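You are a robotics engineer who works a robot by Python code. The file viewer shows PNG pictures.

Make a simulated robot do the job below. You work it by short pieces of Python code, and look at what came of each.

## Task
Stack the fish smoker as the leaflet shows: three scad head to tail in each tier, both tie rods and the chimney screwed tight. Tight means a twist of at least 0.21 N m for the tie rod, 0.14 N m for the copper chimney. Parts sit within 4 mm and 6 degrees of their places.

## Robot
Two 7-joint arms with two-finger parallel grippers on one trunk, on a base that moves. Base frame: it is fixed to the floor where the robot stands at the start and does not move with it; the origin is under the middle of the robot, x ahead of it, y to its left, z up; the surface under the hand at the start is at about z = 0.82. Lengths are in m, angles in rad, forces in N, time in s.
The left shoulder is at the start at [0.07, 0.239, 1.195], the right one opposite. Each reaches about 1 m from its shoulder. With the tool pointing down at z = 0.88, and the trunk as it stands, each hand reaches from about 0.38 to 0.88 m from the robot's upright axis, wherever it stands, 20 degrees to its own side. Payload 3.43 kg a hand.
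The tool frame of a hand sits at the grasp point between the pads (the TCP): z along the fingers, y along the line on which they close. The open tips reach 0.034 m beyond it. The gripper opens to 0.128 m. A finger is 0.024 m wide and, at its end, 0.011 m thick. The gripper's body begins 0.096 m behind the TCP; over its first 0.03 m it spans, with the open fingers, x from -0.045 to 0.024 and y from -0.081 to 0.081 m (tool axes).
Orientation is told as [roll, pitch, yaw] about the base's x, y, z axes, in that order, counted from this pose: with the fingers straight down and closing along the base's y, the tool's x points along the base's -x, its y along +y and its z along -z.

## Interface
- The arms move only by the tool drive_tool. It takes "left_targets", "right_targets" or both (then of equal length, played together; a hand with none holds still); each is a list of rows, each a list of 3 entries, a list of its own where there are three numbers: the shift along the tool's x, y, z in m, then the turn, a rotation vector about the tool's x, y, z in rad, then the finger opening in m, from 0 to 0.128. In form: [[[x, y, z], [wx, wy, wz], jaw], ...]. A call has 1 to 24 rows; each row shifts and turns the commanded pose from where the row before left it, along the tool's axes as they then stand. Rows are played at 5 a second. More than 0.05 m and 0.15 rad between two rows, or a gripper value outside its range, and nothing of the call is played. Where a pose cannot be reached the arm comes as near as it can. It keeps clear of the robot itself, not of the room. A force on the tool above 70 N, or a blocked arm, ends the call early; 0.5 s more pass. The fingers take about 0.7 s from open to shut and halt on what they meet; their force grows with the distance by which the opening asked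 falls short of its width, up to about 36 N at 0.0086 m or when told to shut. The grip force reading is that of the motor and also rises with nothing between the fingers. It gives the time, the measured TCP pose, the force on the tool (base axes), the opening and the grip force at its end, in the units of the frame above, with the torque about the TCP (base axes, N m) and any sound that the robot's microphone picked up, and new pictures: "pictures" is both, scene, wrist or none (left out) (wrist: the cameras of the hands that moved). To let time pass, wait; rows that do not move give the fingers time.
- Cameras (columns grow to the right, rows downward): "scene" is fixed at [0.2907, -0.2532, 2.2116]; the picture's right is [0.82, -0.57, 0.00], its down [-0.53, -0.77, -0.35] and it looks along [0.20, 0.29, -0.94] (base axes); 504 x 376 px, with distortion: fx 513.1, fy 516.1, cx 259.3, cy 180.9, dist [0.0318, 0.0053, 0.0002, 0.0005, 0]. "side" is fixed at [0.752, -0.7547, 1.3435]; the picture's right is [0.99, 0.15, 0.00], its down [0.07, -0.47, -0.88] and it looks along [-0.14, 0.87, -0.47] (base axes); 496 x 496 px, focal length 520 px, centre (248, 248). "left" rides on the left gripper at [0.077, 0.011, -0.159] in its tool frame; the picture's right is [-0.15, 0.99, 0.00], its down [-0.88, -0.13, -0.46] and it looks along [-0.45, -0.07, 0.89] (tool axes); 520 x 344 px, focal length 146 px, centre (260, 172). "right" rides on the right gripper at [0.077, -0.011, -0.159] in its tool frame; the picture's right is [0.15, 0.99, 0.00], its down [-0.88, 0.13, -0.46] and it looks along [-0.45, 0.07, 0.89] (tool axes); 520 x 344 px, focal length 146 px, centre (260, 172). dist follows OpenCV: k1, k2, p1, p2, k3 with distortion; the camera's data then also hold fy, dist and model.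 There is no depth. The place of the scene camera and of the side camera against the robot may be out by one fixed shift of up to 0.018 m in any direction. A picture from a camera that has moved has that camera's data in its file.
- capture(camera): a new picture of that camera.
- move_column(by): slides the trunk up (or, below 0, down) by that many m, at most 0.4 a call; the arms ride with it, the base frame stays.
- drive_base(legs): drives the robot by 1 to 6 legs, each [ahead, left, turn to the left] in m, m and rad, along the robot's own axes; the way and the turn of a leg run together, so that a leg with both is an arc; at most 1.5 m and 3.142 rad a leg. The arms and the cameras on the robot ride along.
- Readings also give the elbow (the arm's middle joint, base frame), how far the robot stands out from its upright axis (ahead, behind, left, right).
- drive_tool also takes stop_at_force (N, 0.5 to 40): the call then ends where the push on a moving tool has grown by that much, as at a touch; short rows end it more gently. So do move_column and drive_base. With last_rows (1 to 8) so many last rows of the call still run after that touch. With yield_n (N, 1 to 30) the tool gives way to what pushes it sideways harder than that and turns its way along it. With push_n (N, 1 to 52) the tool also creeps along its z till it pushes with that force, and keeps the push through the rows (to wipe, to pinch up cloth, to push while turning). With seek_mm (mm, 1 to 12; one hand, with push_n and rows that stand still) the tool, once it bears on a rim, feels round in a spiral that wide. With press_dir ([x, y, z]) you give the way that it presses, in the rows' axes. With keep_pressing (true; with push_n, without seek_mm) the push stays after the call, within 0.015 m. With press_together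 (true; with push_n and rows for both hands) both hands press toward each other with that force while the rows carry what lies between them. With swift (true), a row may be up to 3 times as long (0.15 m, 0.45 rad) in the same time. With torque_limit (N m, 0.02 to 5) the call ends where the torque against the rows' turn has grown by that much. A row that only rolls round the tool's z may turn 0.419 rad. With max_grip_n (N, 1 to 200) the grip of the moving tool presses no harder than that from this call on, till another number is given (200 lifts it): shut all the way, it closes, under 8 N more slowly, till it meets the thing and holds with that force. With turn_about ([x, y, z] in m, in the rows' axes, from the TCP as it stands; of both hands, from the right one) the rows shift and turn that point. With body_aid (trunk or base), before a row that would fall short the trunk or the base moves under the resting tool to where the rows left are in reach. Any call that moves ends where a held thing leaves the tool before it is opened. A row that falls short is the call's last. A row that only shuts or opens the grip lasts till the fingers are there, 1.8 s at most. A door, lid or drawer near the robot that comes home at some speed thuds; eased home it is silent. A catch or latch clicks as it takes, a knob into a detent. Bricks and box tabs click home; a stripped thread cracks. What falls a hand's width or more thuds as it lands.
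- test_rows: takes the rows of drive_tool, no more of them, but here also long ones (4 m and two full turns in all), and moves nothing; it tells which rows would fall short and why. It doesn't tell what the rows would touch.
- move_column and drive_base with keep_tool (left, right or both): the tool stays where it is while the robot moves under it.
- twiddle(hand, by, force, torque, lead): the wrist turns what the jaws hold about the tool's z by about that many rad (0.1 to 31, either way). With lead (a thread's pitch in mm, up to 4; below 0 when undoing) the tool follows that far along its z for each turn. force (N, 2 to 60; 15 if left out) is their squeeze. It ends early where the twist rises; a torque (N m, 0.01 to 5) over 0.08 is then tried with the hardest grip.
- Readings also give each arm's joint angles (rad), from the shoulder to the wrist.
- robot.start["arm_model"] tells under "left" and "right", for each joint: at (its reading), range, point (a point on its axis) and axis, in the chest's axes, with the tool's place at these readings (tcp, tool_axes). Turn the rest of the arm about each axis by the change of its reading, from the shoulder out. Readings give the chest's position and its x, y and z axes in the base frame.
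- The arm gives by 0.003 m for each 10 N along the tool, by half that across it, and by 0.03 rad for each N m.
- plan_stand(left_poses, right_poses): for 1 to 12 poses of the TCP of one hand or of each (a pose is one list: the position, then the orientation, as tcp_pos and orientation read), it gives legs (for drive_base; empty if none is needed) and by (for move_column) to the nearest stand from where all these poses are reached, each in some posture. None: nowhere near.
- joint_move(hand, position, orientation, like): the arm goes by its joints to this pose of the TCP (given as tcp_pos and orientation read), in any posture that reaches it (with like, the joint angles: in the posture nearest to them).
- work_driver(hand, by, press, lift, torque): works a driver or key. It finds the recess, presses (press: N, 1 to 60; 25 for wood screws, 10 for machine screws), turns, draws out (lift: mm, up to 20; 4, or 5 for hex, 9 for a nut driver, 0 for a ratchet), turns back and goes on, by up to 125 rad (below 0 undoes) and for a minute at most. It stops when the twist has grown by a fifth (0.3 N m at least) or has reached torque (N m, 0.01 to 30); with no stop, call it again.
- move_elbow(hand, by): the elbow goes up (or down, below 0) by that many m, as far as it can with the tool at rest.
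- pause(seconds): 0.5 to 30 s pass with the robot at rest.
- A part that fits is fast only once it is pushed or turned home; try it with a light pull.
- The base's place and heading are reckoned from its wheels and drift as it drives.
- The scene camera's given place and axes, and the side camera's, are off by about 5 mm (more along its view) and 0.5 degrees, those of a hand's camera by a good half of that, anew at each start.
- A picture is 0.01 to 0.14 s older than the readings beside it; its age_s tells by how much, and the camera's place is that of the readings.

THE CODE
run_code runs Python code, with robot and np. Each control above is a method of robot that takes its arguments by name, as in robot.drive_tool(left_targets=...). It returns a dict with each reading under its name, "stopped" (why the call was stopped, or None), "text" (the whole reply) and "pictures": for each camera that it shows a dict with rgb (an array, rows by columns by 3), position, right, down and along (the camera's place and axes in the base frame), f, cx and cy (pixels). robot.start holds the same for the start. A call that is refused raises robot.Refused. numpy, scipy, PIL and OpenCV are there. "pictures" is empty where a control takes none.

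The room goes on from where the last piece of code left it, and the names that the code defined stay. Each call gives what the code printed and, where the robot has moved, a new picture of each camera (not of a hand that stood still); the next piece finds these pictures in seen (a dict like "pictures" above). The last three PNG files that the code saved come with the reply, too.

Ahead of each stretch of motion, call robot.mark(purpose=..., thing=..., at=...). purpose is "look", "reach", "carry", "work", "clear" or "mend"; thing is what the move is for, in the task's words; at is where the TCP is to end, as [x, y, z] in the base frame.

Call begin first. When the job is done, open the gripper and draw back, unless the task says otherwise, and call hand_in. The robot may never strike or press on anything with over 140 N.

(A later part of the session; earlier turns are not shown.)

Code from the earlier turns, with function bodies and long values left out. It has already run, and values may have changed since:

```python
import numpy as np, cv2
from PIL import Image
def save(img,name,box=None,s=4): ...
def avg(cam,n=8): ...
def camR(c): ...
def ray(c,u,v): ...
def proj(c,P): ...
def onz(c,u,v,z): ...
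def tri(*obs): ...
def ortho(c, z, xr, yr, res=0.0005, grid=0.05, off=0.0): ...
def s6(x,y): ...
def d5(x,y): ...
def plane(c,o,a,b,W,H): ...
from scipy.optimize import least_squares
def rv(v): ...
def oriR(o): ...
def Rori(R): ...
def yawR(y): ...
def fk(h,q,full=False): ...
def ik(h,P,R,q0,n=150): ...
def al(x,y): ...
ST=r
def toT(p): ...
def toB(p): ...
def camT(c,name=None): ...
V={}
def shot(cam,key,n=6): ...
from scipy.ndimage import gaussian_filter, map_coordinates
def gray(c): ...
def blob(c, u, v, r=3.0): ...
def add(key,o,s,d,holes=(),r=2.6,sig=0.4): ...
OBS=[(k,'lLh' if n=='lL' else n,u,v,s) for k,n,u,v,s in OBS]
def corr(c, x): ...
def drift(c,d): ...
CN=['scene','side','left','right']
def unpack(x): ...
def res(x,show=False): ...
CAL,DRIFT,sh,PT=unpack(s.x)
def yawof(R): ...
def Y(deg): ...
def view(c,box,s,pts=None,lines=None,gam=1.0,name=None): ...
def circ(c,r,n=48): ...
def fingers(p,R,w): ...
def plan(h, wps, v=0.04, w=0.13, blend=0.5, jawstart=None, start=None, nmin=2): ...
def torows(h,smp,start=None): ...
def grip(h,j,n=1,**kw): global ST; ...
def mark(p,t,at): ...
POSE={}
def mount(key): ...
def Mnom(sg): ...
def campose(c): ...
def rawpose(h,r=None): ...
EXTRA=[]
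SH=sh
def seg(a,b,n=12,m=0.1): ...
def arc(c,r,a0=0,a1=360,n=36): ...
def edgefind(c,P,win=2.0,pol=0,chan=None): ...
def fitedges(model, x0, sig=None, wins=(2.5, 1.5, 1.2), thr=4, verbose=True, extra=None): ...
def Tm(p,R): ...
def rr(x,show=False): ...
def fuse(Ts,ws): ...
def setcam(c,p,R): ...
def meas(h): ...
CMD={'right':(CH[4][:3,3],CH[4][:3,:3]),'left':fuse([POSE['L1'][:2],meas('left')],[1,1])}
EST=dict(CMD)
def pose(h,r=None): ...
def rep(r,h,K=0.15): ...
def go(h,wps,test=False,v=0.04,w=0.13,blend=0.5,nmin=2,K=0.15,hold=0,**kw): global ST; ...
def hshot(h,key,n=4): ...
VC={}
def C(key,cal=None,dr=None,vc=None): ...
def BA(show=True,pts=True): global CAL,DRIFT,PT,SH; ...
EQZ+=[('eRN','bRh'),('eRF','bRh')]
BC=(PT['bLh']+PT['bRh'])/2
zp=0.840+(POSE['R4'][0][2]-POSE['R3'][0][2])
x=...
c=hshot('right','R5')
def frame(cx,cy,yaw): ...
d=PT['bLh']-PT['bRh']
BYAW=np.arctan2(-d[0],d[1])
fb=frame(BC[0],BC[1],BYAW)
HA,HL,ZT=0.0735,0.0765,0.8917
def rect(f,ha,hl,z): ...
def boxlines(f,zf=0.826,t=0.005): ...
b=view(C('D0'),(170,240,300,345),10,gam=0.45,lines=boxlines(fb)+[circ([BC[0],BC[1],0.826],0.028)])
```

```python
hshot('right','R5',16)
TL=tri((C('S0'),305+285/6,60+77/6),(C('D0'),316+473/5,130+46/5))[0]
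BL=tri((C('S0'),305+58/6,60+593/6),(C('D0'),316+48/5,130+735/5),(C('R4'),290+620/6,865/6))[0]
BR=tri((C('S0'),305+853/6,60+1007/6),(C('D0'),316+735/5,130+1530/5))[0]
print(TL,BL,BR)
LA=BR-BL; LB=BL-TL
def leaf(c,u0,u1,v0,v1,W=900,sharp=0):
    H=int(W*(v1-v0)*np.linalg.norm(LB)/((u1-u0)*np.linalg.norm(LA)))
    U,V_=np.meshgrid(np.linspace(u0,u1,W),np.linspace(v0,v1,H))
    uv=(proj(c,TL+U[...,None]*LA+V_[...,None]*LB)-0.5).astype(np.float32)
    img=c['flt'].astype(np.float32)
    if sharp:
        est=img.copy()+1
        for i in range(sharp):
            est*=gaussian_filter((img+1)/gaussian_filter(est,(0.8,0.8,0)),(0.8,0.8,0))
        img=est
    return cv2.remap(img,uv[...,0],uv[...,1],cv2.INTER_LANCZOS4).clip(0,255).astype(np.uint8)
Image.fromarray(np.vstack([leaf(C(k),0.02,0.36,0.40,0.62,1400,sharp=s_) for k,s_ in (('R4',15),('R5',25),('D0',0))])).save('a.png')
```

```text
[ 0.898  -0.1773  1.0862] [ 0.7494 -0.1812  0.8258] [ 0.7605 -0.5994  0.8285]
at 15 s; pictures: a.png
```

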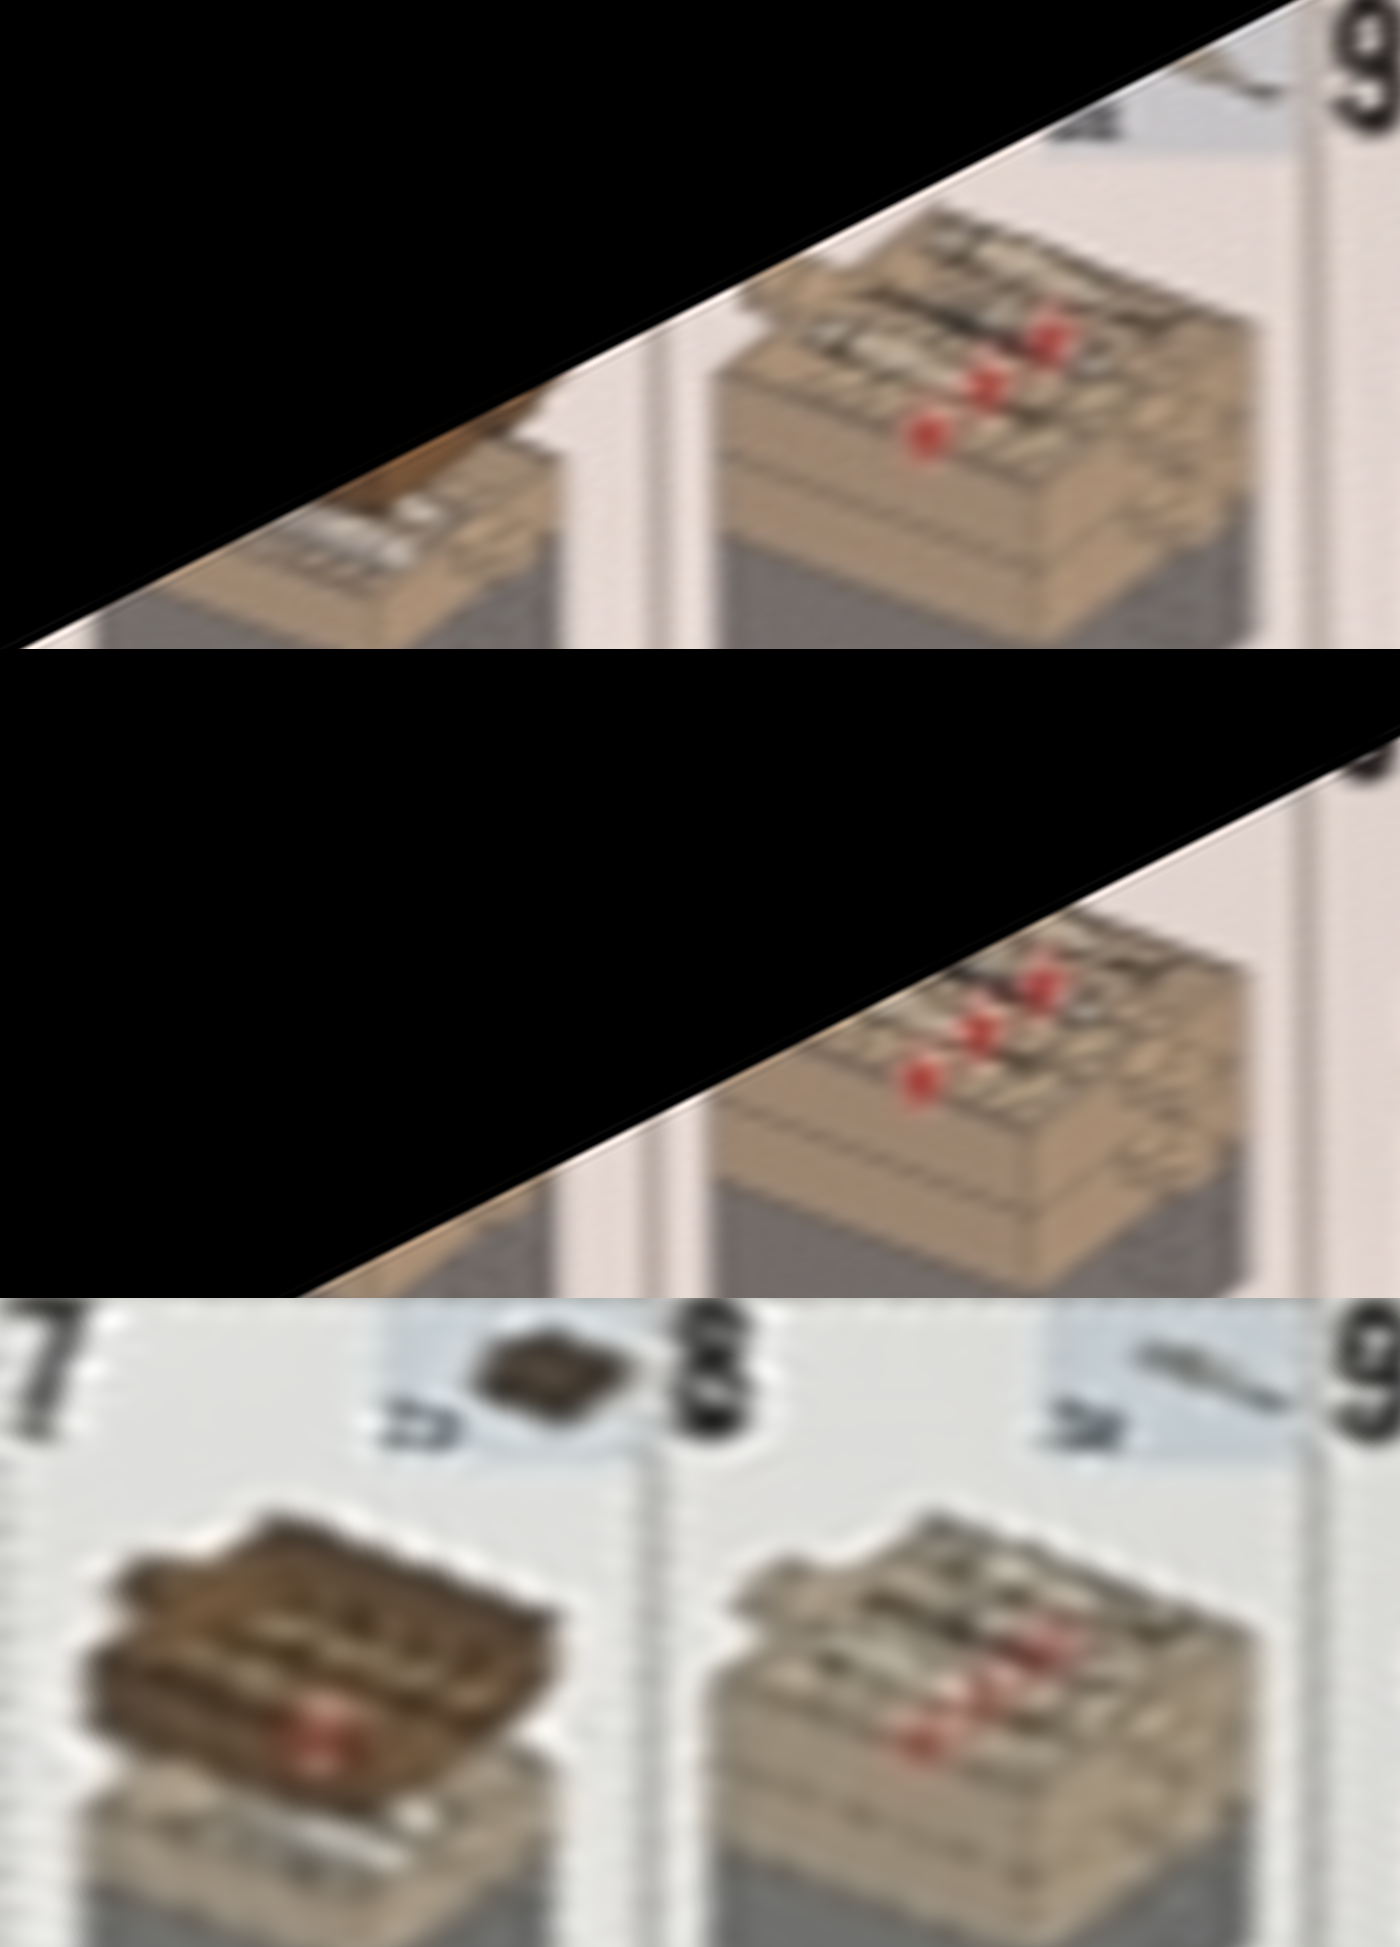

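```python
def fakecam(h,p,R):
    c=dict(name=h,f=146.3,cx=260.,cy=172.); setcam(c,np.array(p,float),R); return corr(c,CAL[h])
body=np.array([[108,215],[135,200],[380,224],[400,255],[455,285],[505,330],[505,400],[15,400],[20,315],[105,240]],np.float32)
def vis(c,P):
    uv=proj(c,P); d=(P-c['position'])@c['along']
    ok=d>0 and 8<uv[0]<512 and 8<uv[1]<336 and cv2.pointPolygonTest(body,tuple(map(float,uv)),True)<-8
    J=np.array([proj(c,P+e*0.001/np.linalg.norm(e))-uv for e in (LA,LB)])
    return '(%d,%d) %.1f'%(uv[0],uv[1],np.linalg.svd(J)[1][1]) if ok else '-'
pan_={6:(0.89,0.25),7:(0.10,0.55),8:(0.26,0.52),9:(0.42,0.55),10:(0.58,0.52),11:(0.73,0.55)}
for p in [(0.6915,-0.25,0.864),(0.6915,-0.25,0.91),(0.6915,-0.25,0.96),(0.612,-0.422,0.865),(0.612,-0.422,0.91),(0.612,-0.422,0.97),(0.711,-0.3525,0.93)]:
    for yw in (-50,-70,-90,-110):
        c=fakecam('right',p,Y(yw)); print(p,yw,{k:vis(c,TL+u*LA+v*LB) for k,(u,v) in pan_.items()})
print({k:vis(C('R4'),TL+u*LA+v*LB) for k,(u,v) in pan_.items()})
```

```text
(0.6915, -0.25, 0.864) -50 {6: '-', 7: '-', 8: '-', 9: '-', 10: '-', 11: '-'}
(0.6915, -0.25, 0.864) -70 {6: '-', 7: '-', 8: '-', 9: '-', 10: '-', 11: '-'}
(0.6915, -0.25, 0.864) -90 {6: '-', 7: '(438,206) 1.3', 8: '-', 9: '-', 10: '-', 11: '-'}
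(0.6915, -0.25, 0.864) -110 {6: '-', 7: '(461,147) 1.6', 8: '(445,236) 1.0', 9: '-', 10: '-', 11: '-'}
(0.6915, -0.25, 0.91) -50 {6: '-', 7: '-', 8: '-', 9: '-', 10: '-', 11: '-'}
(0.6915, -0.25, 0.91) -70 {6: '-', 7: '(367,210) 0.9', 8: '-', 9: '-', 10: '-', 11: '-'}
(0.6915, -0.25, 0.91) -90 {6: '-', 7: '(387,175) 1.0', 8: '-', 9: '-', 10: '-', 11: '-'}
(0.6915, -0.25, 0.91) -110 {6: '-', 7: '(395,131) 1.2', 8: '(393,197) 0.8', 9: '-', 10: '-', 11: '-'}
(0.6915, -0.25, 0.96) -50 {6: '-', 7: '(325,207) 0.6', 8: '-', 9: '-', 10: '-', 11: '-'}
(0.6915, -0.25, 0.96) -70 {6: '-', 7: '(344,186) 0.7', 8: '-', 9: '-', 10: '-', 11: '-'}
(0.6915, -0.25, 0.96) -90 {6: '-', 7: '(357,157) 0.8', 8: '(344,202) 0.6', 9: '-', 10: '-', 11: '-'}
(0.6915, -0.25, 0.96) -110 {6: '-', 7: '(359,121) 0.9', 8: '(362,174) 0.6', 9: '(352,209) 0.4', 10: '-', 11: '-'}
(0.612, -0.422, 0.865) -50 {6: '-', 7: '-', 8: '-', 9: '-', 10: '-', 11: '-'}
(0.612, -0.422, 0.865) -70 {6: '-', 7: '-', 8: '-', 9: '(503,251) 1.1', 10: '-', 11: '-'}
(0.612, -0.422, 0.865) -90 {6: '-', 7: '-', 8: '-', 9: '-', 10: '-', 11: '-'}
(0.612, -0.422, 0.865) -110 {6: '-', 7: '-', 8: '-', 9: '-', 10: '-', 11: '-'}
(0.612, -0.422, 0.91) -50 {6: '-', 7: '-', 8: '(459,237) 0.8', 9: '-', 10: '-', 11: '-'}
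(0.612, -0.422, 0.91) -70 {6: '-', 7: '-', 8: '-', 9: '(445,214) 0.9', 10: '-', 11: '-'}
(0.612, -0.422, 0.91) -90 {6: '-', 7: '-', 8: '-', 9: '(495,151) 1.1', 10: '(456,213) 0.9', 11: '(411,245) 0.7'}
(0.612, -0.422, 0.91) -110 {6: '-', 7: '-', 8: '-', 9: '-', 10: '(510,146) 1.1', 11: '(463,200) 0.8'}
(0.612, -0.422, 0.97) -50 {6: '-', 7: '(454,174) 0.6', 8: '(412,204) 0.6', 9: '-', 10: '-', 11: '-'}
(0.612, -0.422, 0.97) -70 {6: '-', 7: '(499,98) 0.8', 8: '(452,151) 0.8', 9: '(400,186) 0.7', 10: '-', 11: '-'}
(0.612, -0.422, 0.97) -90 {6: '-', 7: '-', 8: '(481,72) 1.0', 9: '(428,135) 0.8', 10: '(406,183) 0.7', 11: '(378,213) 0.5'}
(0.612, -0.422, 0.97) -110 {6: '(503,249) 0.7', 7: '-', 8: '-', 9: '(440,66) 1.0', 10: '(433,130) 0.8', 11: '(411,173) 0.6'}
(0.711, -0.3525, 0.93) -50 {6: '-', 7: '(408,169) 0.8', 8: '(358,207) 0.8', 9: '-', 10: '-', 11: '-'}
(0.711, -0.3525, 0.93) -70 {6: '-', 7: '(423,114) 1.0', 8: '(377,175) 0.9', 9: '-', 10: '-', 11: '-'}
(0.711, -0.3525, 0.93) -90 {6: '-', 7: '(416,46) 1.1', 8: '(385,135) 1.0', 9: '(348,188) 0.8', 10: '-', 11: '-'}
(0.711, -0.3525, 0.93) -110 {6: '-', 7: '-', 8: '(376,88) 1.2', 9: '(358,159) 0.8', 10: '(361,210) 0.6', 11: '-'}
{6: '-', 7: '-', 8: '(488,274) 0.8', 9: '-', 10: '-', 11: '-'}
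at 15 s; pictures: none, as the robot has not moved
```

```python
CMD['right']=(np.array([0.5441,-0.2256,0.8695]),Y(-90))
mark('clear','chip pan',(0.544,-0.2256,0.95))
grip('right',0.063)
mark('reach','pan lid',(0.6915,-0.2502,0.865))
go('right',[((0.5441,-0.2256,0.965),Y(-90),0.063),((0.6915,-0.2502,0.965),Y(-108),0.04),((0.6915,-0.2502,0.895),Y(-110),0.032)])
c=hshot('right','R6',12)
view(c,(90,30,330,230),6,name='a.png',gam=0.7,pts=[PT[n] for n in ('knob','disc','bLh','bRh','bFR','bFL','bNL')],lines=fingers(*POSE['R6']))
Image.fromarray(leaf(c,0.02,0.36,0.40,0.68,1400,sharp=15)).save('b.png')
```

```text
right t 15.9 p [ 0.5435 -0.226   0.8698] rpy [ -0.04  -0.03 -90.03] (meas-cmd [-1.1 -0.8  0.7] [-1.2  1.4 -0.9] ) w 0.0633 grip 0.1 F [-0.6 -0.1 -0.3] T [ 0.013  0.005 -0.01 ] q [ 1.49  0.41 -1.74  2.16 -1.75  1.44  0.2 ] stopped: None
right t 18.4 p [ 0.6913 -0.2507  0.8957] rpy [  -0.03    0.09 -109.84] (meas-cmd [-0.4 -1.   1.4] [ 3.5 -0.1  5.6] ) w 0.0322 grip 0.0 F [-1.4  0.3 -0.6] T [-0.012 -0.028 -0.07 ] q [ 1.53  0.43 -1.68  1.75 -1.63  1.45  0.09] stopped: None
at 18 s; pictures: scene, right, side, a.png, b.png
```

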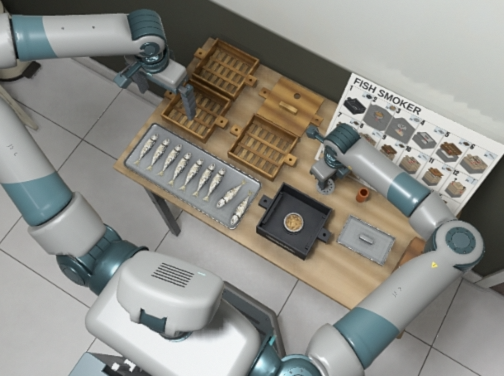

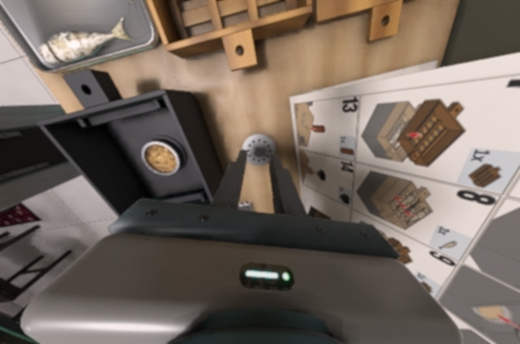

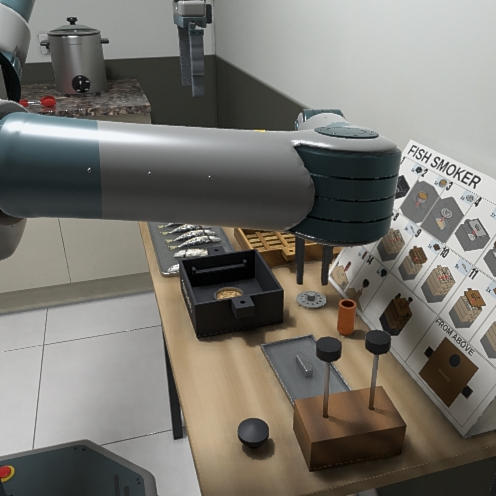

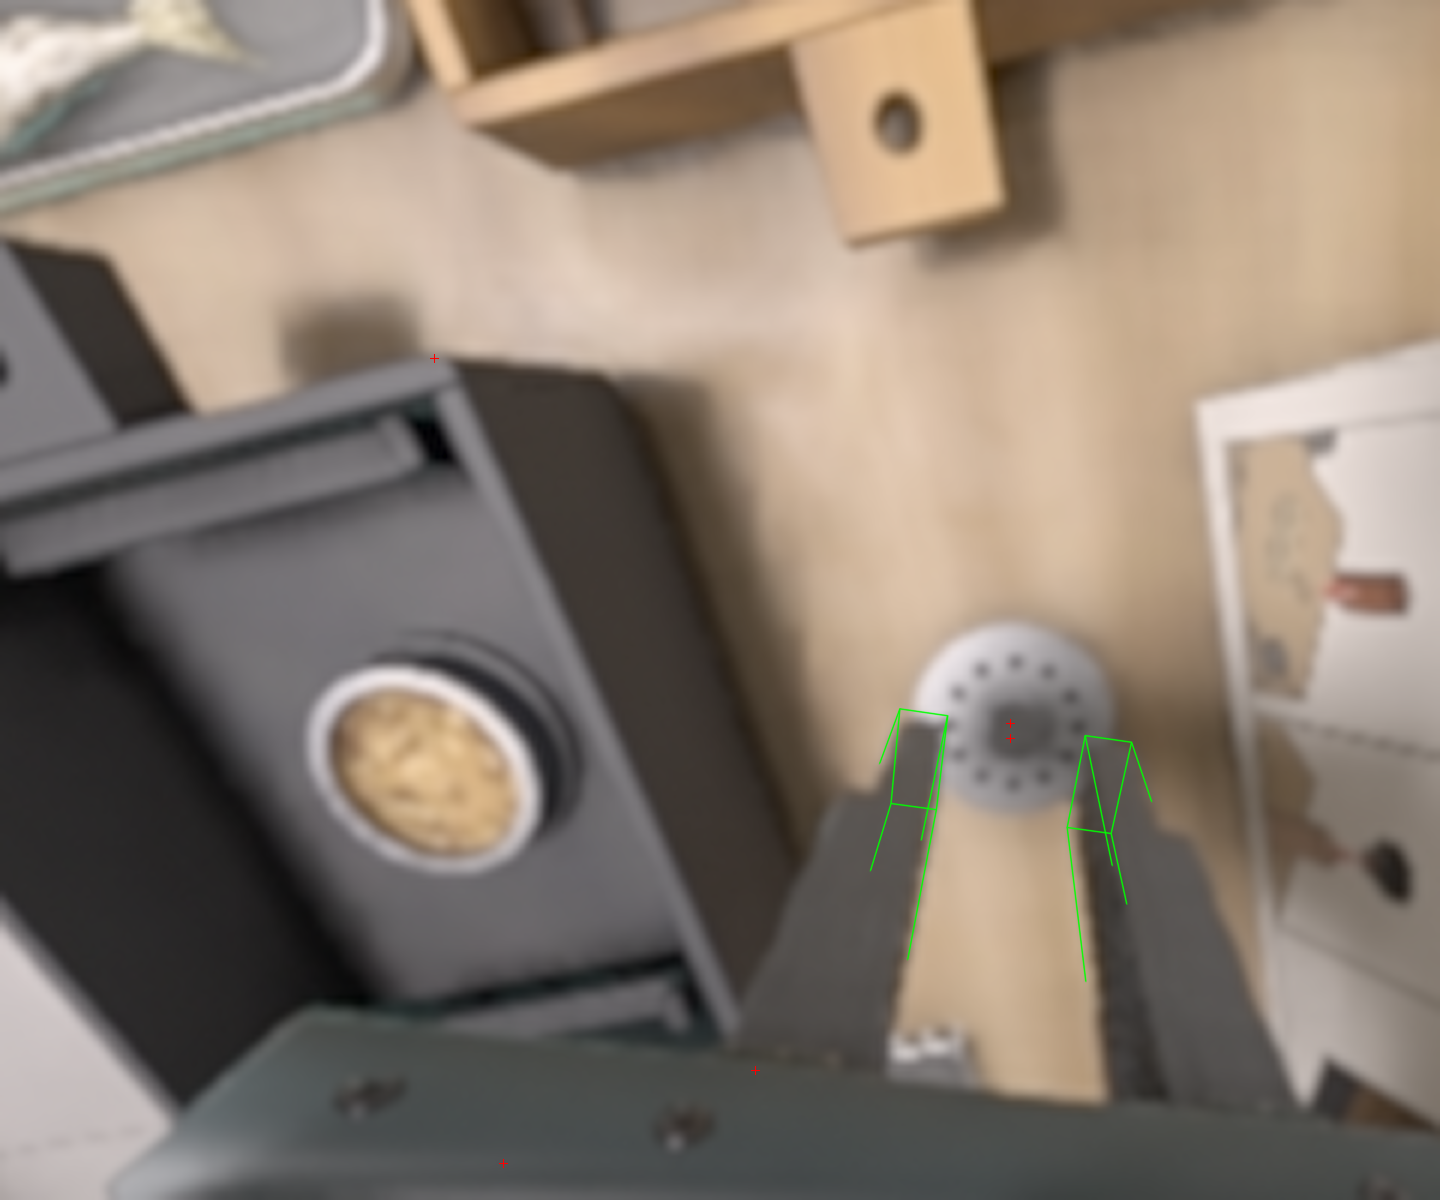

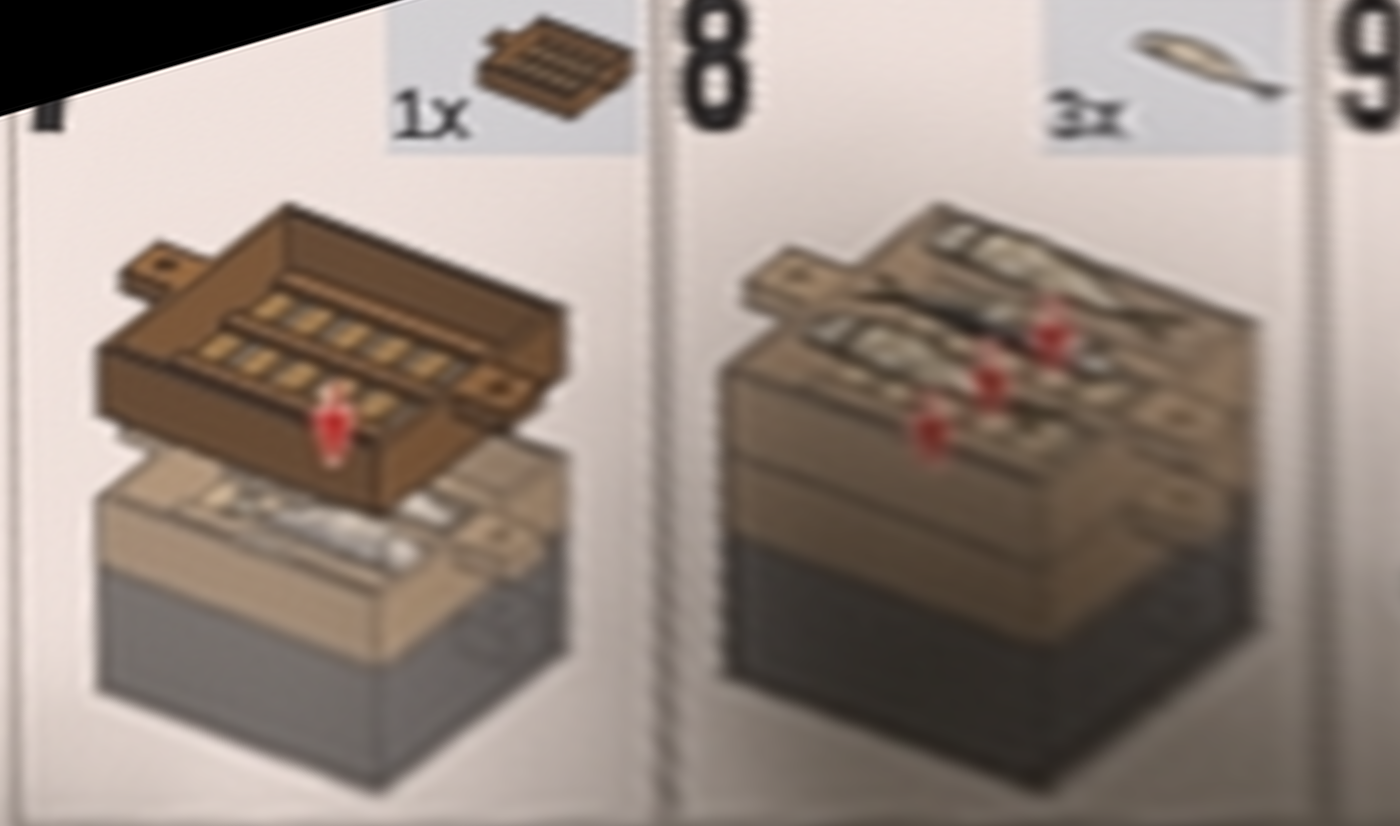

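```python
def hole(key,n,z=None,r=0.004,add_=True,P=None,verbose=False,chan=None,pol=0):
    c=C(key); P=PT[n] if P is None else np.array(P); z=P[2] if z is None else z
    x=fitedges(lambda x:[(c,arc([x[0],x[1],z],x[2],0,350),pol)],[P[0],P[1],r],sig=[0.003,0.003,0.0004],wins=(3,1.5,1.0),verbose=verbose)
    uv=proj(c,[x[0],x[1],z])
    if add_: OBS.append((key,n,uv[0],uv[1],0.25))
    return np.r_[x[:2],z],x[2],uv
for n in ('ARh','lRh','bLh'): print(n,hole('R6',n),PT[n])
print(hole('R5','bLh'),hole('R5','ARh'),hole('R5','lRh'))
add('R6',(90,30),6,dict(bFL=(448,355),disc=(1016,722)))
add('R5',(170,40),7,dict(bNL=(74,339),bFL=(1273,521),knob=(1262,1028)))
BA(pts=False)
BC=(PT['bLh']+PT['bRh'])/2; print(BC,PT['knob'],PT['disc'])
c=C('R6'); shot('side','D2'); shot('scene','S2')
x=fitedges(lambda x:[(c,arc(x[:3],x[3],0,350),-1),(C('S2'),arc(x[:3],x[3],0,350),-1),(C('D2'),arc(x[:3],x[3],20,160),-1)],[BC[0],BC[1],0.85,0.027],verbose=2)
PANP=x
a=view(c,(125,120,205,190),9,gam=0.7,lines=[circ(x[:3],x[3])]); b=view(C('D2'),(190,260,270,330),9,gam=0.6,lines=[circ(x[:3],x[3])])
a2=view(C('S2'),(255,190,335,260),9,gam=0.7,lines=[circ(x[:3],x[3])]); b2=view(C('D2'),(272,265,352,335),9,gam=0.8,lines=[circ(PT['knob'],0.0065),circ(PT['disc'],0.027)])
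Image.fromarray(np.vstack([np.hstack([a,b]),np.hstack([a2,b2])])).save('a.png')
```

```text
ARh (array([ 0.6966, -0.1282,  0.8635]), np.float64(0.004192485061758543), array([239.7086,  50.7289])) [ 0.6953 -0.1276  0.8635]
lRh (array([ 0.8609, -0.1273,  0.8342]), np.float64(0.004253632555979356), array([385.453 ,  21.0237])) [ 0.8596 -0.1258  0.8342]
bLh (array([ 0.5444, -0.1352,  0.8918]), np.float64(0.0039540903095209015), array([86.3012, 89.663 ])) [ 0.5427 -0.1353  0.8918]
(array([ 0.5442, -0.1361,  0.8918]), np.float64(0.00406818565952574), array([272.2483,  83.4405])) (array([ 0.697 , -0.1275,  0.8635]), np.float64(0.004034282875169395), array([417.8151, 102.0545])) (array([ 0.8618, -0.1261,  0.8342]), np.float64(0.0039687149565224115), array([513.494 , 121.4243]))
D0 rms [0.29 0.16]  []
L0 rms [0.18 0.22] [-0.  -0.6  0.5  0.7  0.9  0.4] [('lLh', [0.4, 0.6])]
L1 rms [0.3  0.36] [-0.   0.8 -0.4 -0.8 -0.5 -0.7] [('CLh', [0.1, 0.5]), ('lLh', [-0.2, -0.9]), ('bFR', [-0.0, 0.9])]
R0 rms [0.18 0.34] [-0.1  0.3  0.  -0.8 -0.5  1.2] [('CRh', [-0.1, 1.0])]
R1 rms [0.32 0.36] [ 0.1 -0.4 -0.2  0.3 -0.2  1. ] []
R2 rms [0.17 0.25] [ 0.6  0.5 -0.1 -0.3  0.5 -0.2] []
R3 rms [0.12 0.24] [-0.1 -0.3  0.   0.1  0.7 -0.8] []
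R4 rms [0.15 0.19] [ 0.7 -0.2  0.2  0.2 -0.7  0.6] []
R5 rms [0.13 0.61] [-0.7 -0.1  0.2 -0.1 -0.6  0. ] [('bLh', [0.0, -1.2])]
R6 rms [0.13 0.15] [-0.3  0.2 -0.2  0.4  1.2 -2.5] []
S0 rms [0. 0.]  []
S1 rms [0.22 0.16]  []
scene [-0.0054 -0.0014 -0.018  -0.0065  0.0048  0.0034] [0.0049 0.0048 0.0032 0.0032 0.0034 0.0025]
side [-0.0154 -0.0054 -0.0009  0.0098  0.0082  0.0145] [0.0024 0.0023 0.0025 0.0014 0.0025 0.0023]
left [-0.0003  0.0011  0.002  -0.0008  0.0073 -0.0063] [0.0014 0.0018 0.0021 0.0031 0.0024 0.0026]
right [ 0.001  -0.0007 -0.0013 -0.004   0.0059 -0.001 ] [0.0009 0.0012 0.0019 0.002  0.0019 0.0024]
[ 0.5445 -0.2273  0.8915] [ 0.6923 -0.2504  0.8383] [ 0.6922 -0.2506  0.8268]
fit [ 0.5436 -0.2284  0.8479  0.0232] sd [0.0002 0.0002 0.0002 0.0001]
[(36, 0.07, 0.23), (36, -0.17, 0.42), (36, -0.19, 0.28)]
at 18 s; pictures: a.png
```

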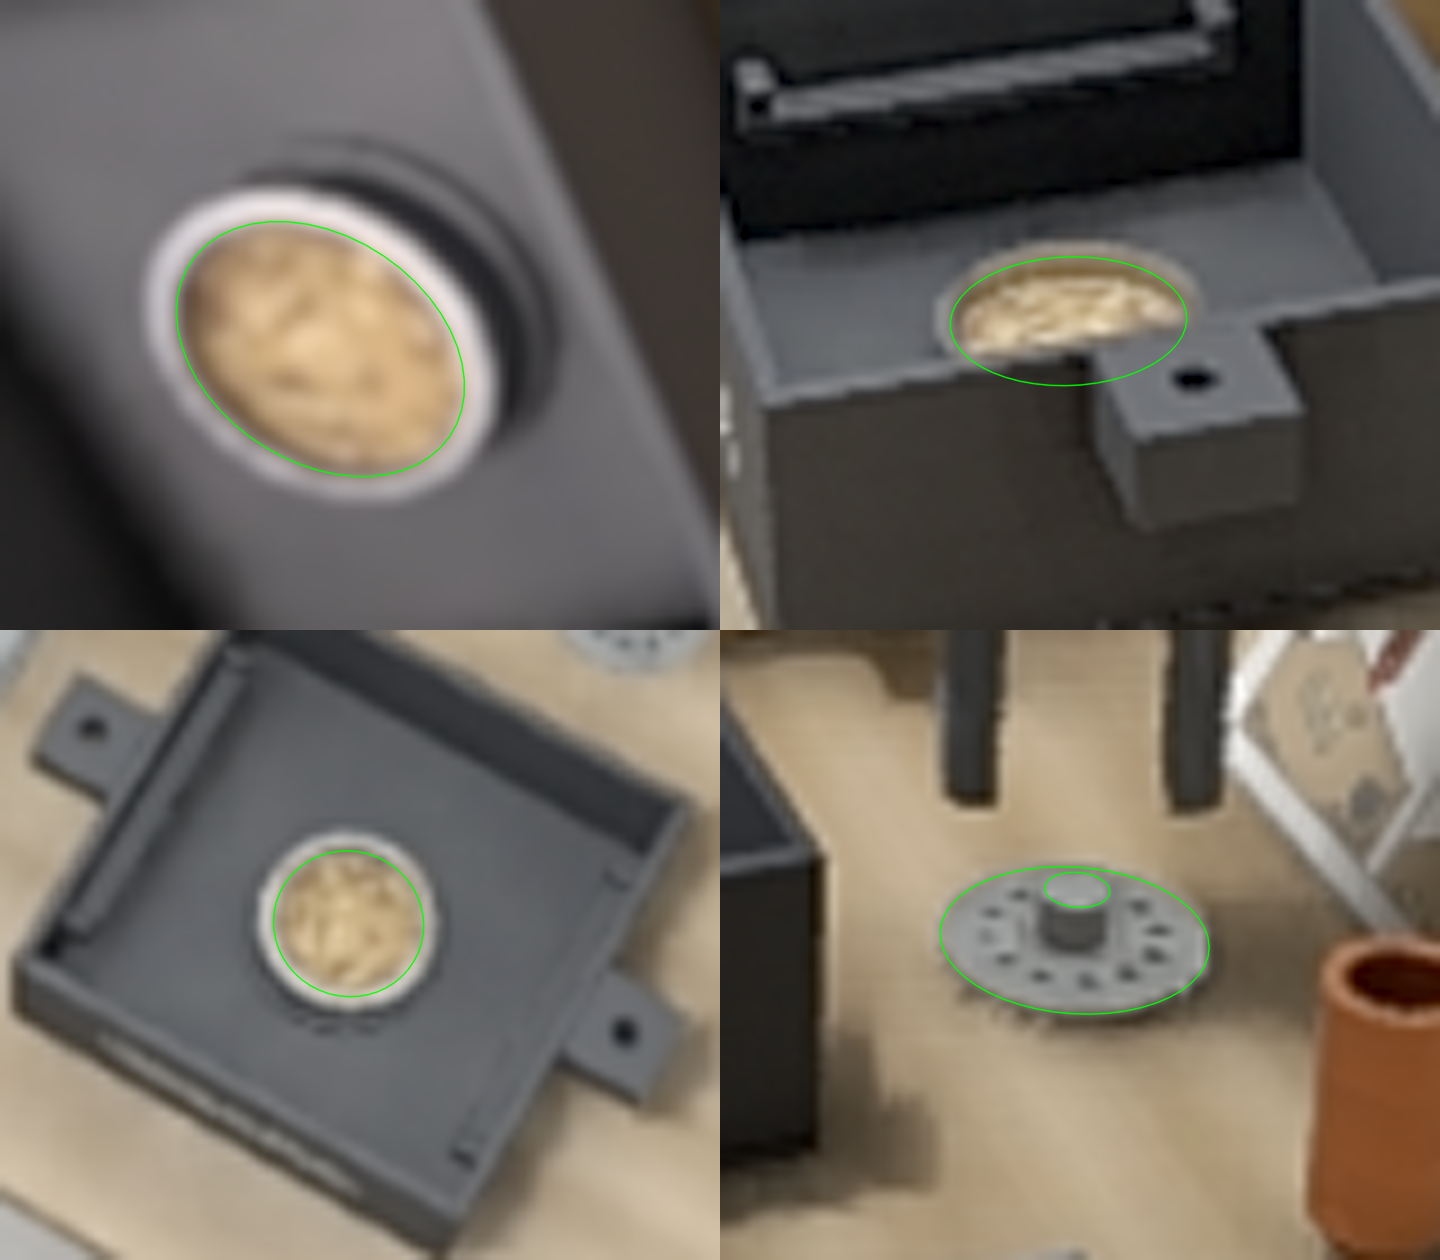

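```python
OBS=[o for o in OBS if not (o[0]=='R5' and o[1]=='bLh')]
mark('reach','pan lid',(0.6923,-0.2505,0.863))
go('right',[((0.6923,-0.2505,0.863),Y(-110),0.026)],v=0.02)
grip('right',0.0,max_grip_n=12)
c=hshot('right','R7',12)
Image.fromarray(leaf(c,0.02,0.36,0.40,0.68,1400,sharp=15)).save('b.png')
w=ST['right_width']
if 0.008<w<0.016:
    mark('carry','pan lid',(0.5436,-0.228,0.887))
    go('right',[((0.690,-0.250,0.955),Y(-108),None),((0.546,-0.228,0.955),Y(-92),None),((0.5436,-0.228,0.905),Y(-90),None)],v=0.035)
    c=hshot('right','R8')
    view(c,(160,60,360,230),7,name='a.png',gam=0.7,pts=[PT[n] for n in ('bLh','bFL','bNL')],lines=[arc([0.5436,-0.2284,0.8485],0.027,30,150)])
```

```text
right t 19.7 p [ 0.6919 -0.2502  0.8635] rpy [  -0.06    0.02 -110.13] (meas-cmd [-0.7  0.6  1.1] [ 1.2  1.7 -4.7] ) w 0.0268 grip 0.1 F [ 0.6  0.3 -0.5] T [-0.017 -0.014 -0.03 ] q [ 1.48  0.42 -1.7   1.72 -1.68  1.42  0.09] stopped: None
right t 21.3 p [ 0.6919 -0.2503  0.8635] rpy [  -0.1    -0.03 -110.15] (meas-cmd [-0.6  0.3  0.6] [-0.   3.  -3.8] ) w 0.0131 grip 9.5 F [-0.4 -0.2 -0.1] T [-0.008 -0.018  0.04 ] q [ 1.48  0.42 -1.71  1.72 -1.68  1.41  0.09] stopped: None
right t 23.8 p [ 0.5431 -0.2276  0.9053] rpy [  0.05  -0.07 -90.02] (meas-cmd [-1.1  0.8  0.7] [-2.6 -1.6 -0.6] ) w 0.0131 grip 10.3 F [ 0.4 -0.5  0.3] T [-0.014  0.017 -0.03 ] q [ 1.52  0.42 -1.7   2.18 -1.7   1.48  0.2 ] stopped: None
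at 24 s; pictures: scene, right, side, b.png, a.png
```

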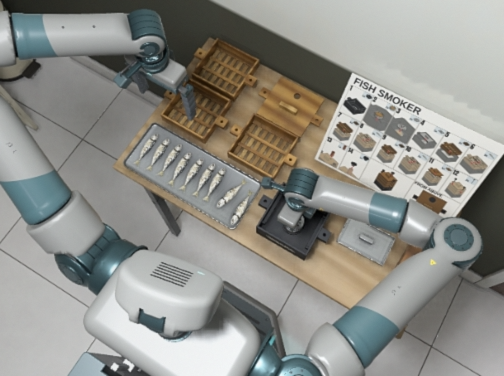

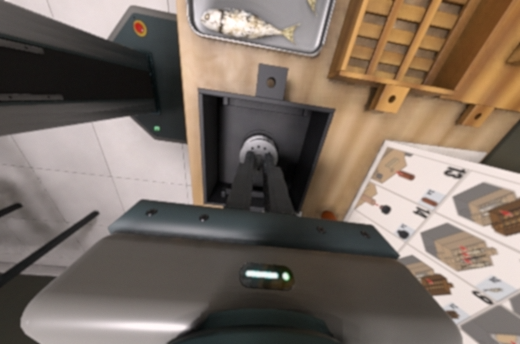

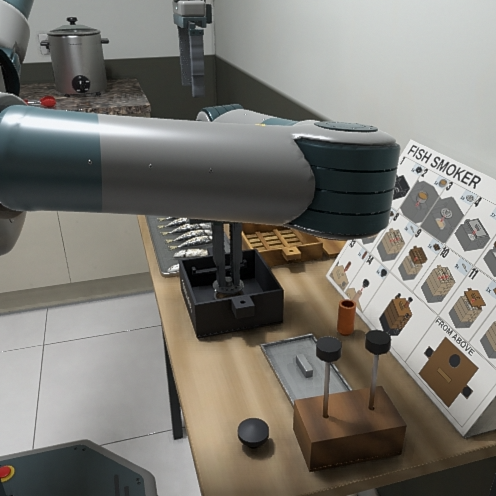

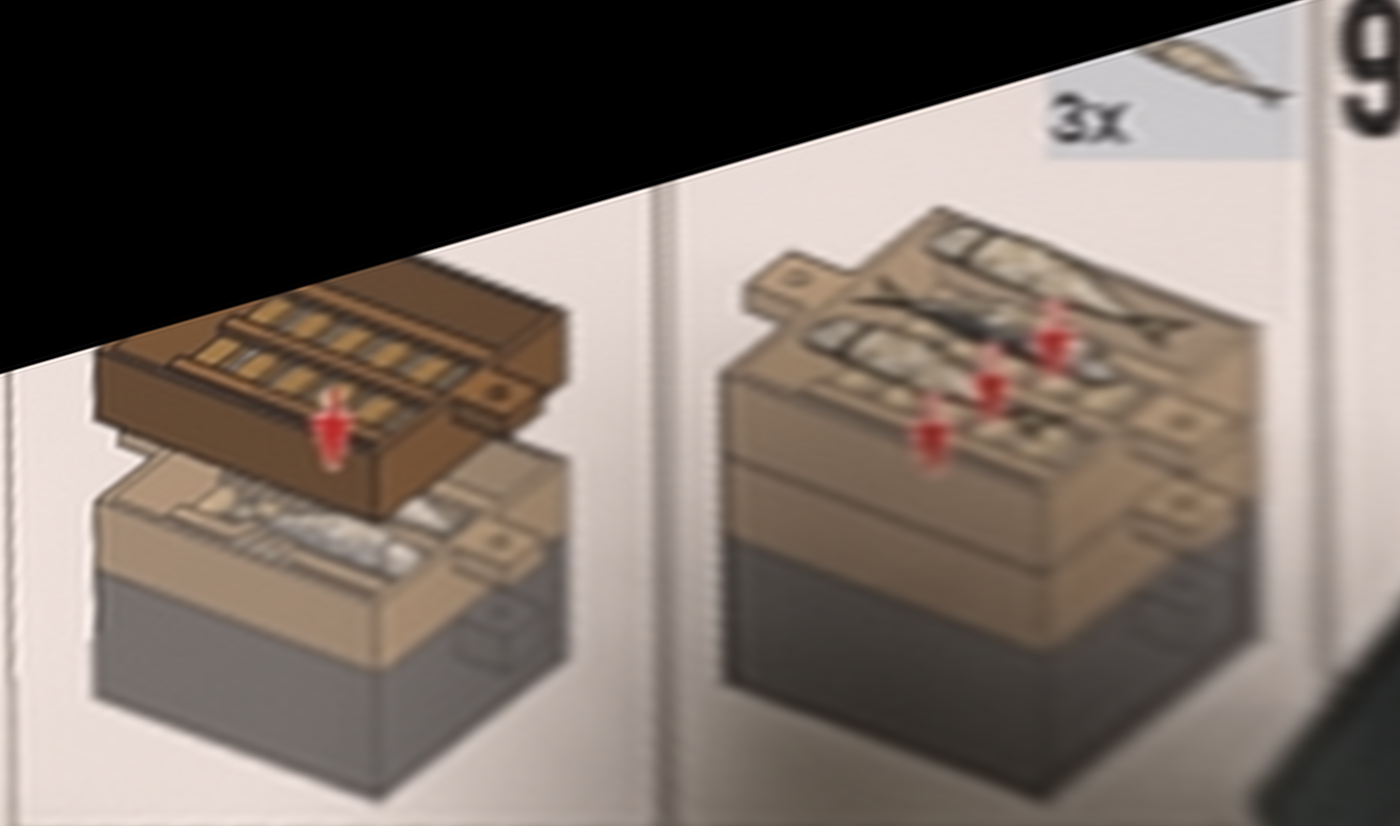

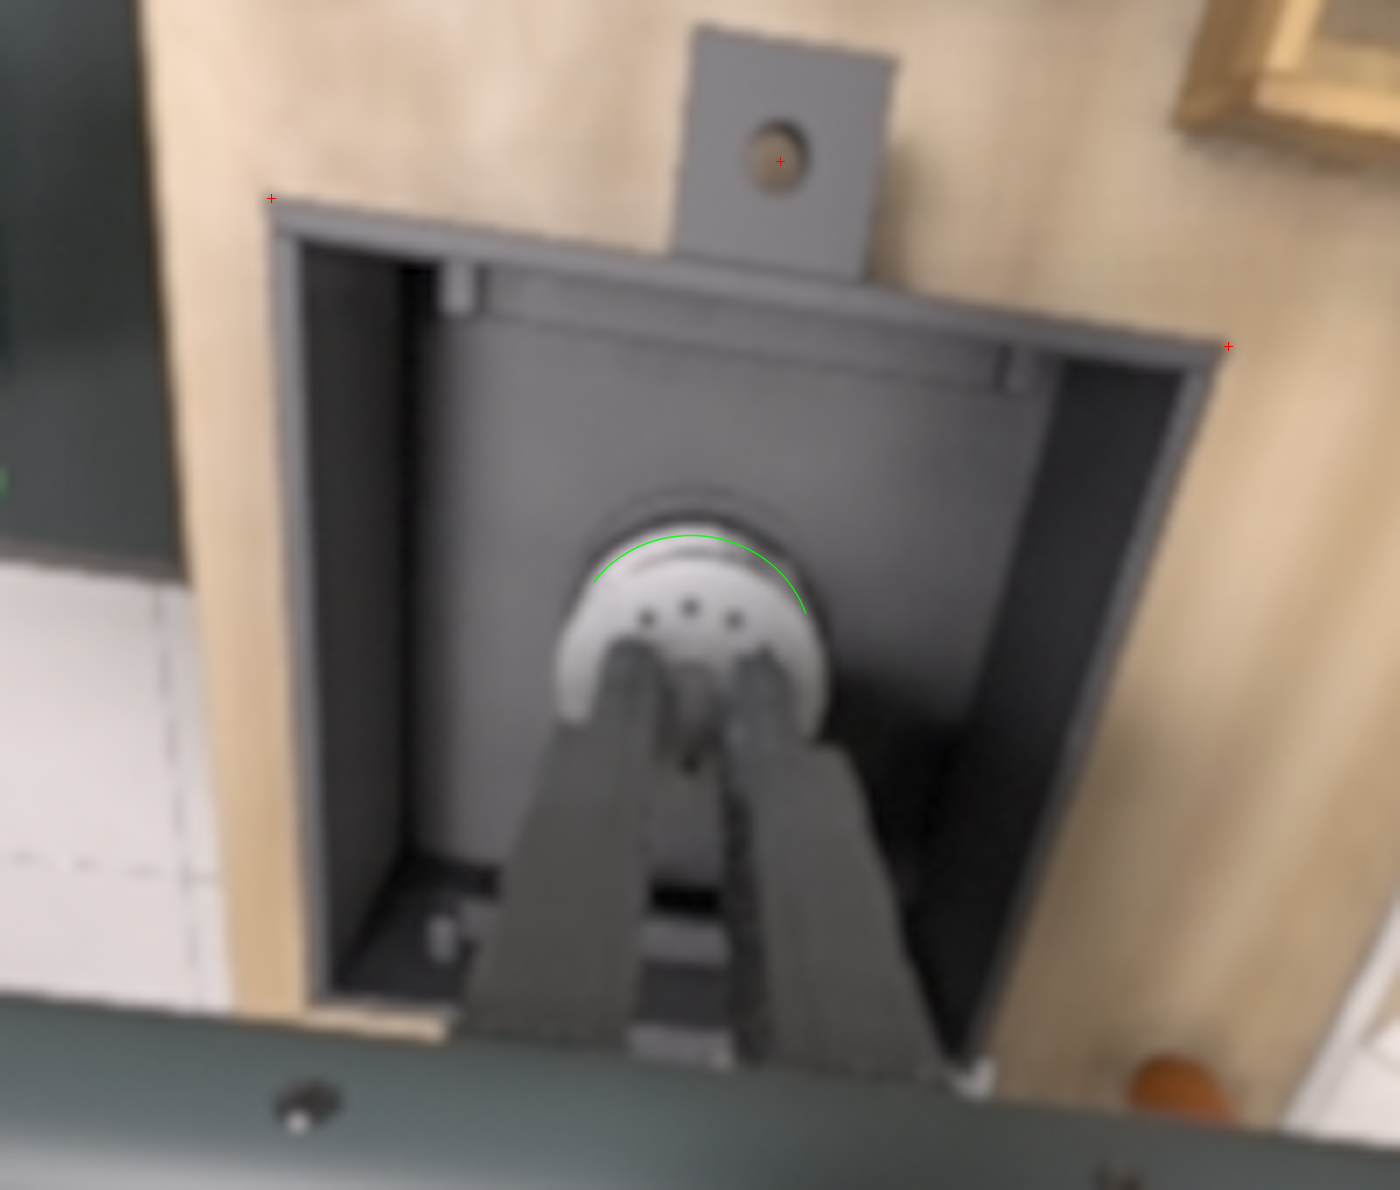

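```python
c=C('R8'); zl=0.8268+POSE['R8'][0][2]-POSE['R7'][0][2]
xo=fitedges(lambda x:[(C('R6'),arc(x[:3],x[3],0,350),1),(C('S2'),arc(x[:3],x[3],0,350),1),(C('D2'),arc(x[:3],x[3],20,160),1)],[0.5436,-0.2275,0.849,0.0275],verbose=2)
xp=fitedges(lambda x:[(c,arc([x[0],x[1],xo[2]],xo[3],35,145),1)],[0.5436,-0.227],verbose=2)
xd=fitedges(lambda x:[(C('R6'),arc([x[0],x[1],0.8268],x[2],-10,170),1),(C('R6'),arc([x[0],x[1],0.8268],x[2],220,280),1)],[0.6923,-0.2505,0.027],verbose=2)
xl=fitedges(lambda x:[(c,arc([x[0],x[1],zl],xd[2],-15,35),1),(c,arc([x[0],x[1],zl],xd[2],150,195),1),(c,arc([x[0],x[1],zl],xd[2],70,110),1)],[0.5431,-0.2276],wins=(1.5,1.2),verbose=2)
print(POSE['R8'][0],CMD['right'][0])
view(c,(225,120,295,190),14,name='a.png',gam=1.2,lines=[arc([xp[0],xp[1],xo[2]],xo[3],30,150),circ([xl[0],xl[1],zl],xd[2])],pts=list(arc([xl[0],xl[1],zl],0.018,10,340,12)))
```

```text
fit [ 0.5444 -0.2281  0.8485  0.0277] sd [0.0001 0.0001 0.0001 0.0001]
[(36, 0.06, 0.24), (36, -0.05, 0.13), (36, -0.07, 0.15)]
fit [ 0.5439 -0.2276] sd [0.0002 0.0001]
[(34, -0.04, 0.24)]
fit [ 0.6915 -0.2512  0.0274] sd [0.0002 0.0004 0.0003]
[(34, 0.03, 0.16), (0, None, None)]
fit [ 0.5437 -0.2286] sd [0.0001 0.0001]
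[(36, 0.18, 0.08), (36, 0.35, 0.19), (36, -0.04, 0.11)]
[ 0.5431 -0.2276  0.9053] [ 0.5434 -0.2279  0.9051]
at 24 s; pictures: a.png
```

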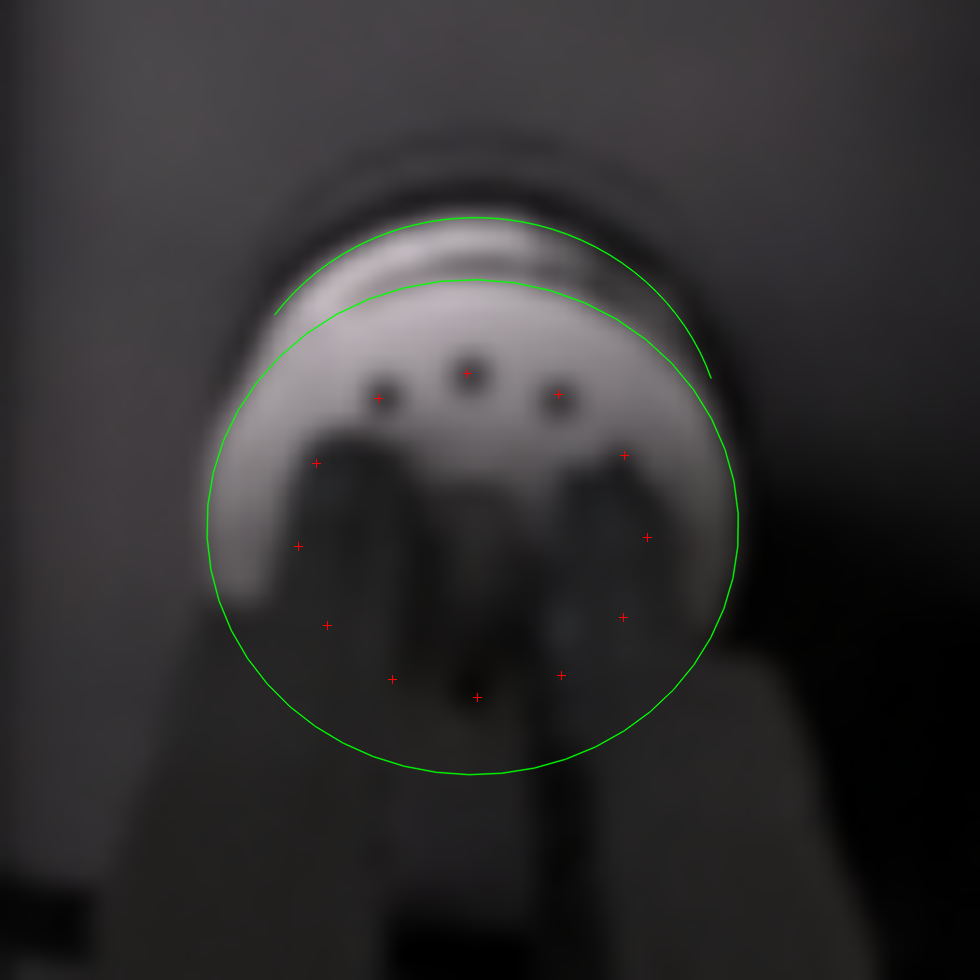

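```python
def place(h,xy,R,z1,z2,f=2.5,v=0.004):
    # lower through z1 to at most z2, stop at touch; keep the commanded x,y belief
    global ST
    r=go(h,[((xy[0],xy[1],z1),R,None),((xy[0],xy[1],z2),R,None)],v=v,stop_at_force=f)
    if r['stopped']:
        m=CMD[h]; CMD[h]=(np.array([xy[0]*0.85+0.15*m[0][0],xy[1]*0.85+0.15*m[0][1],m[0][2]]),fuse([(m[0],R),m],[0.85,0.15])[1]); EST[h]=fuse([CMD[h],m],[1,0.7])
    return r
mark('carry','pan lid',(0.5436,-0.2272,0.887))
place('right',(0.5436,-0.2272),Y(-90),0.897,0.883)
c=hshot('right','R9'); shot('side','D3')
a=view(c,(215,115,305,195),8,gam=0.8); b=view(C('D3'),(185,250,275,330),8,gam=0.6)
Image.fromarray(np.hstack([a,b])).save('a.png')
```

```text
right t 25.8 p [ 0.544  -0.2256  0.8864] rpy [  0.08  -0.15 -90.07] (meas-cmd [0.4 1.6 3.4] [-2.6 -1.4 -1.2] ) w 0.0131 grip 10.2 F [-0.6 -0.4 -0.4] T [-0.006  0.035  0.01 ] q [ 1.49  0.41 -1.71  2.17 -1.74  1.47  0.2 ] stopped: stopped in row 7 (right hand): the force on the tool changed by as much as was asked; the commanded pose now lies on the row's line, as far along as the tool got
   ["stopped in row 7 (right hand): the force on the tool changed by as much as was asked; the commanded pose now lies on the row's line, as far along as the tool got"]
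at 26 s; pictures: scene, right, side, a.png
```

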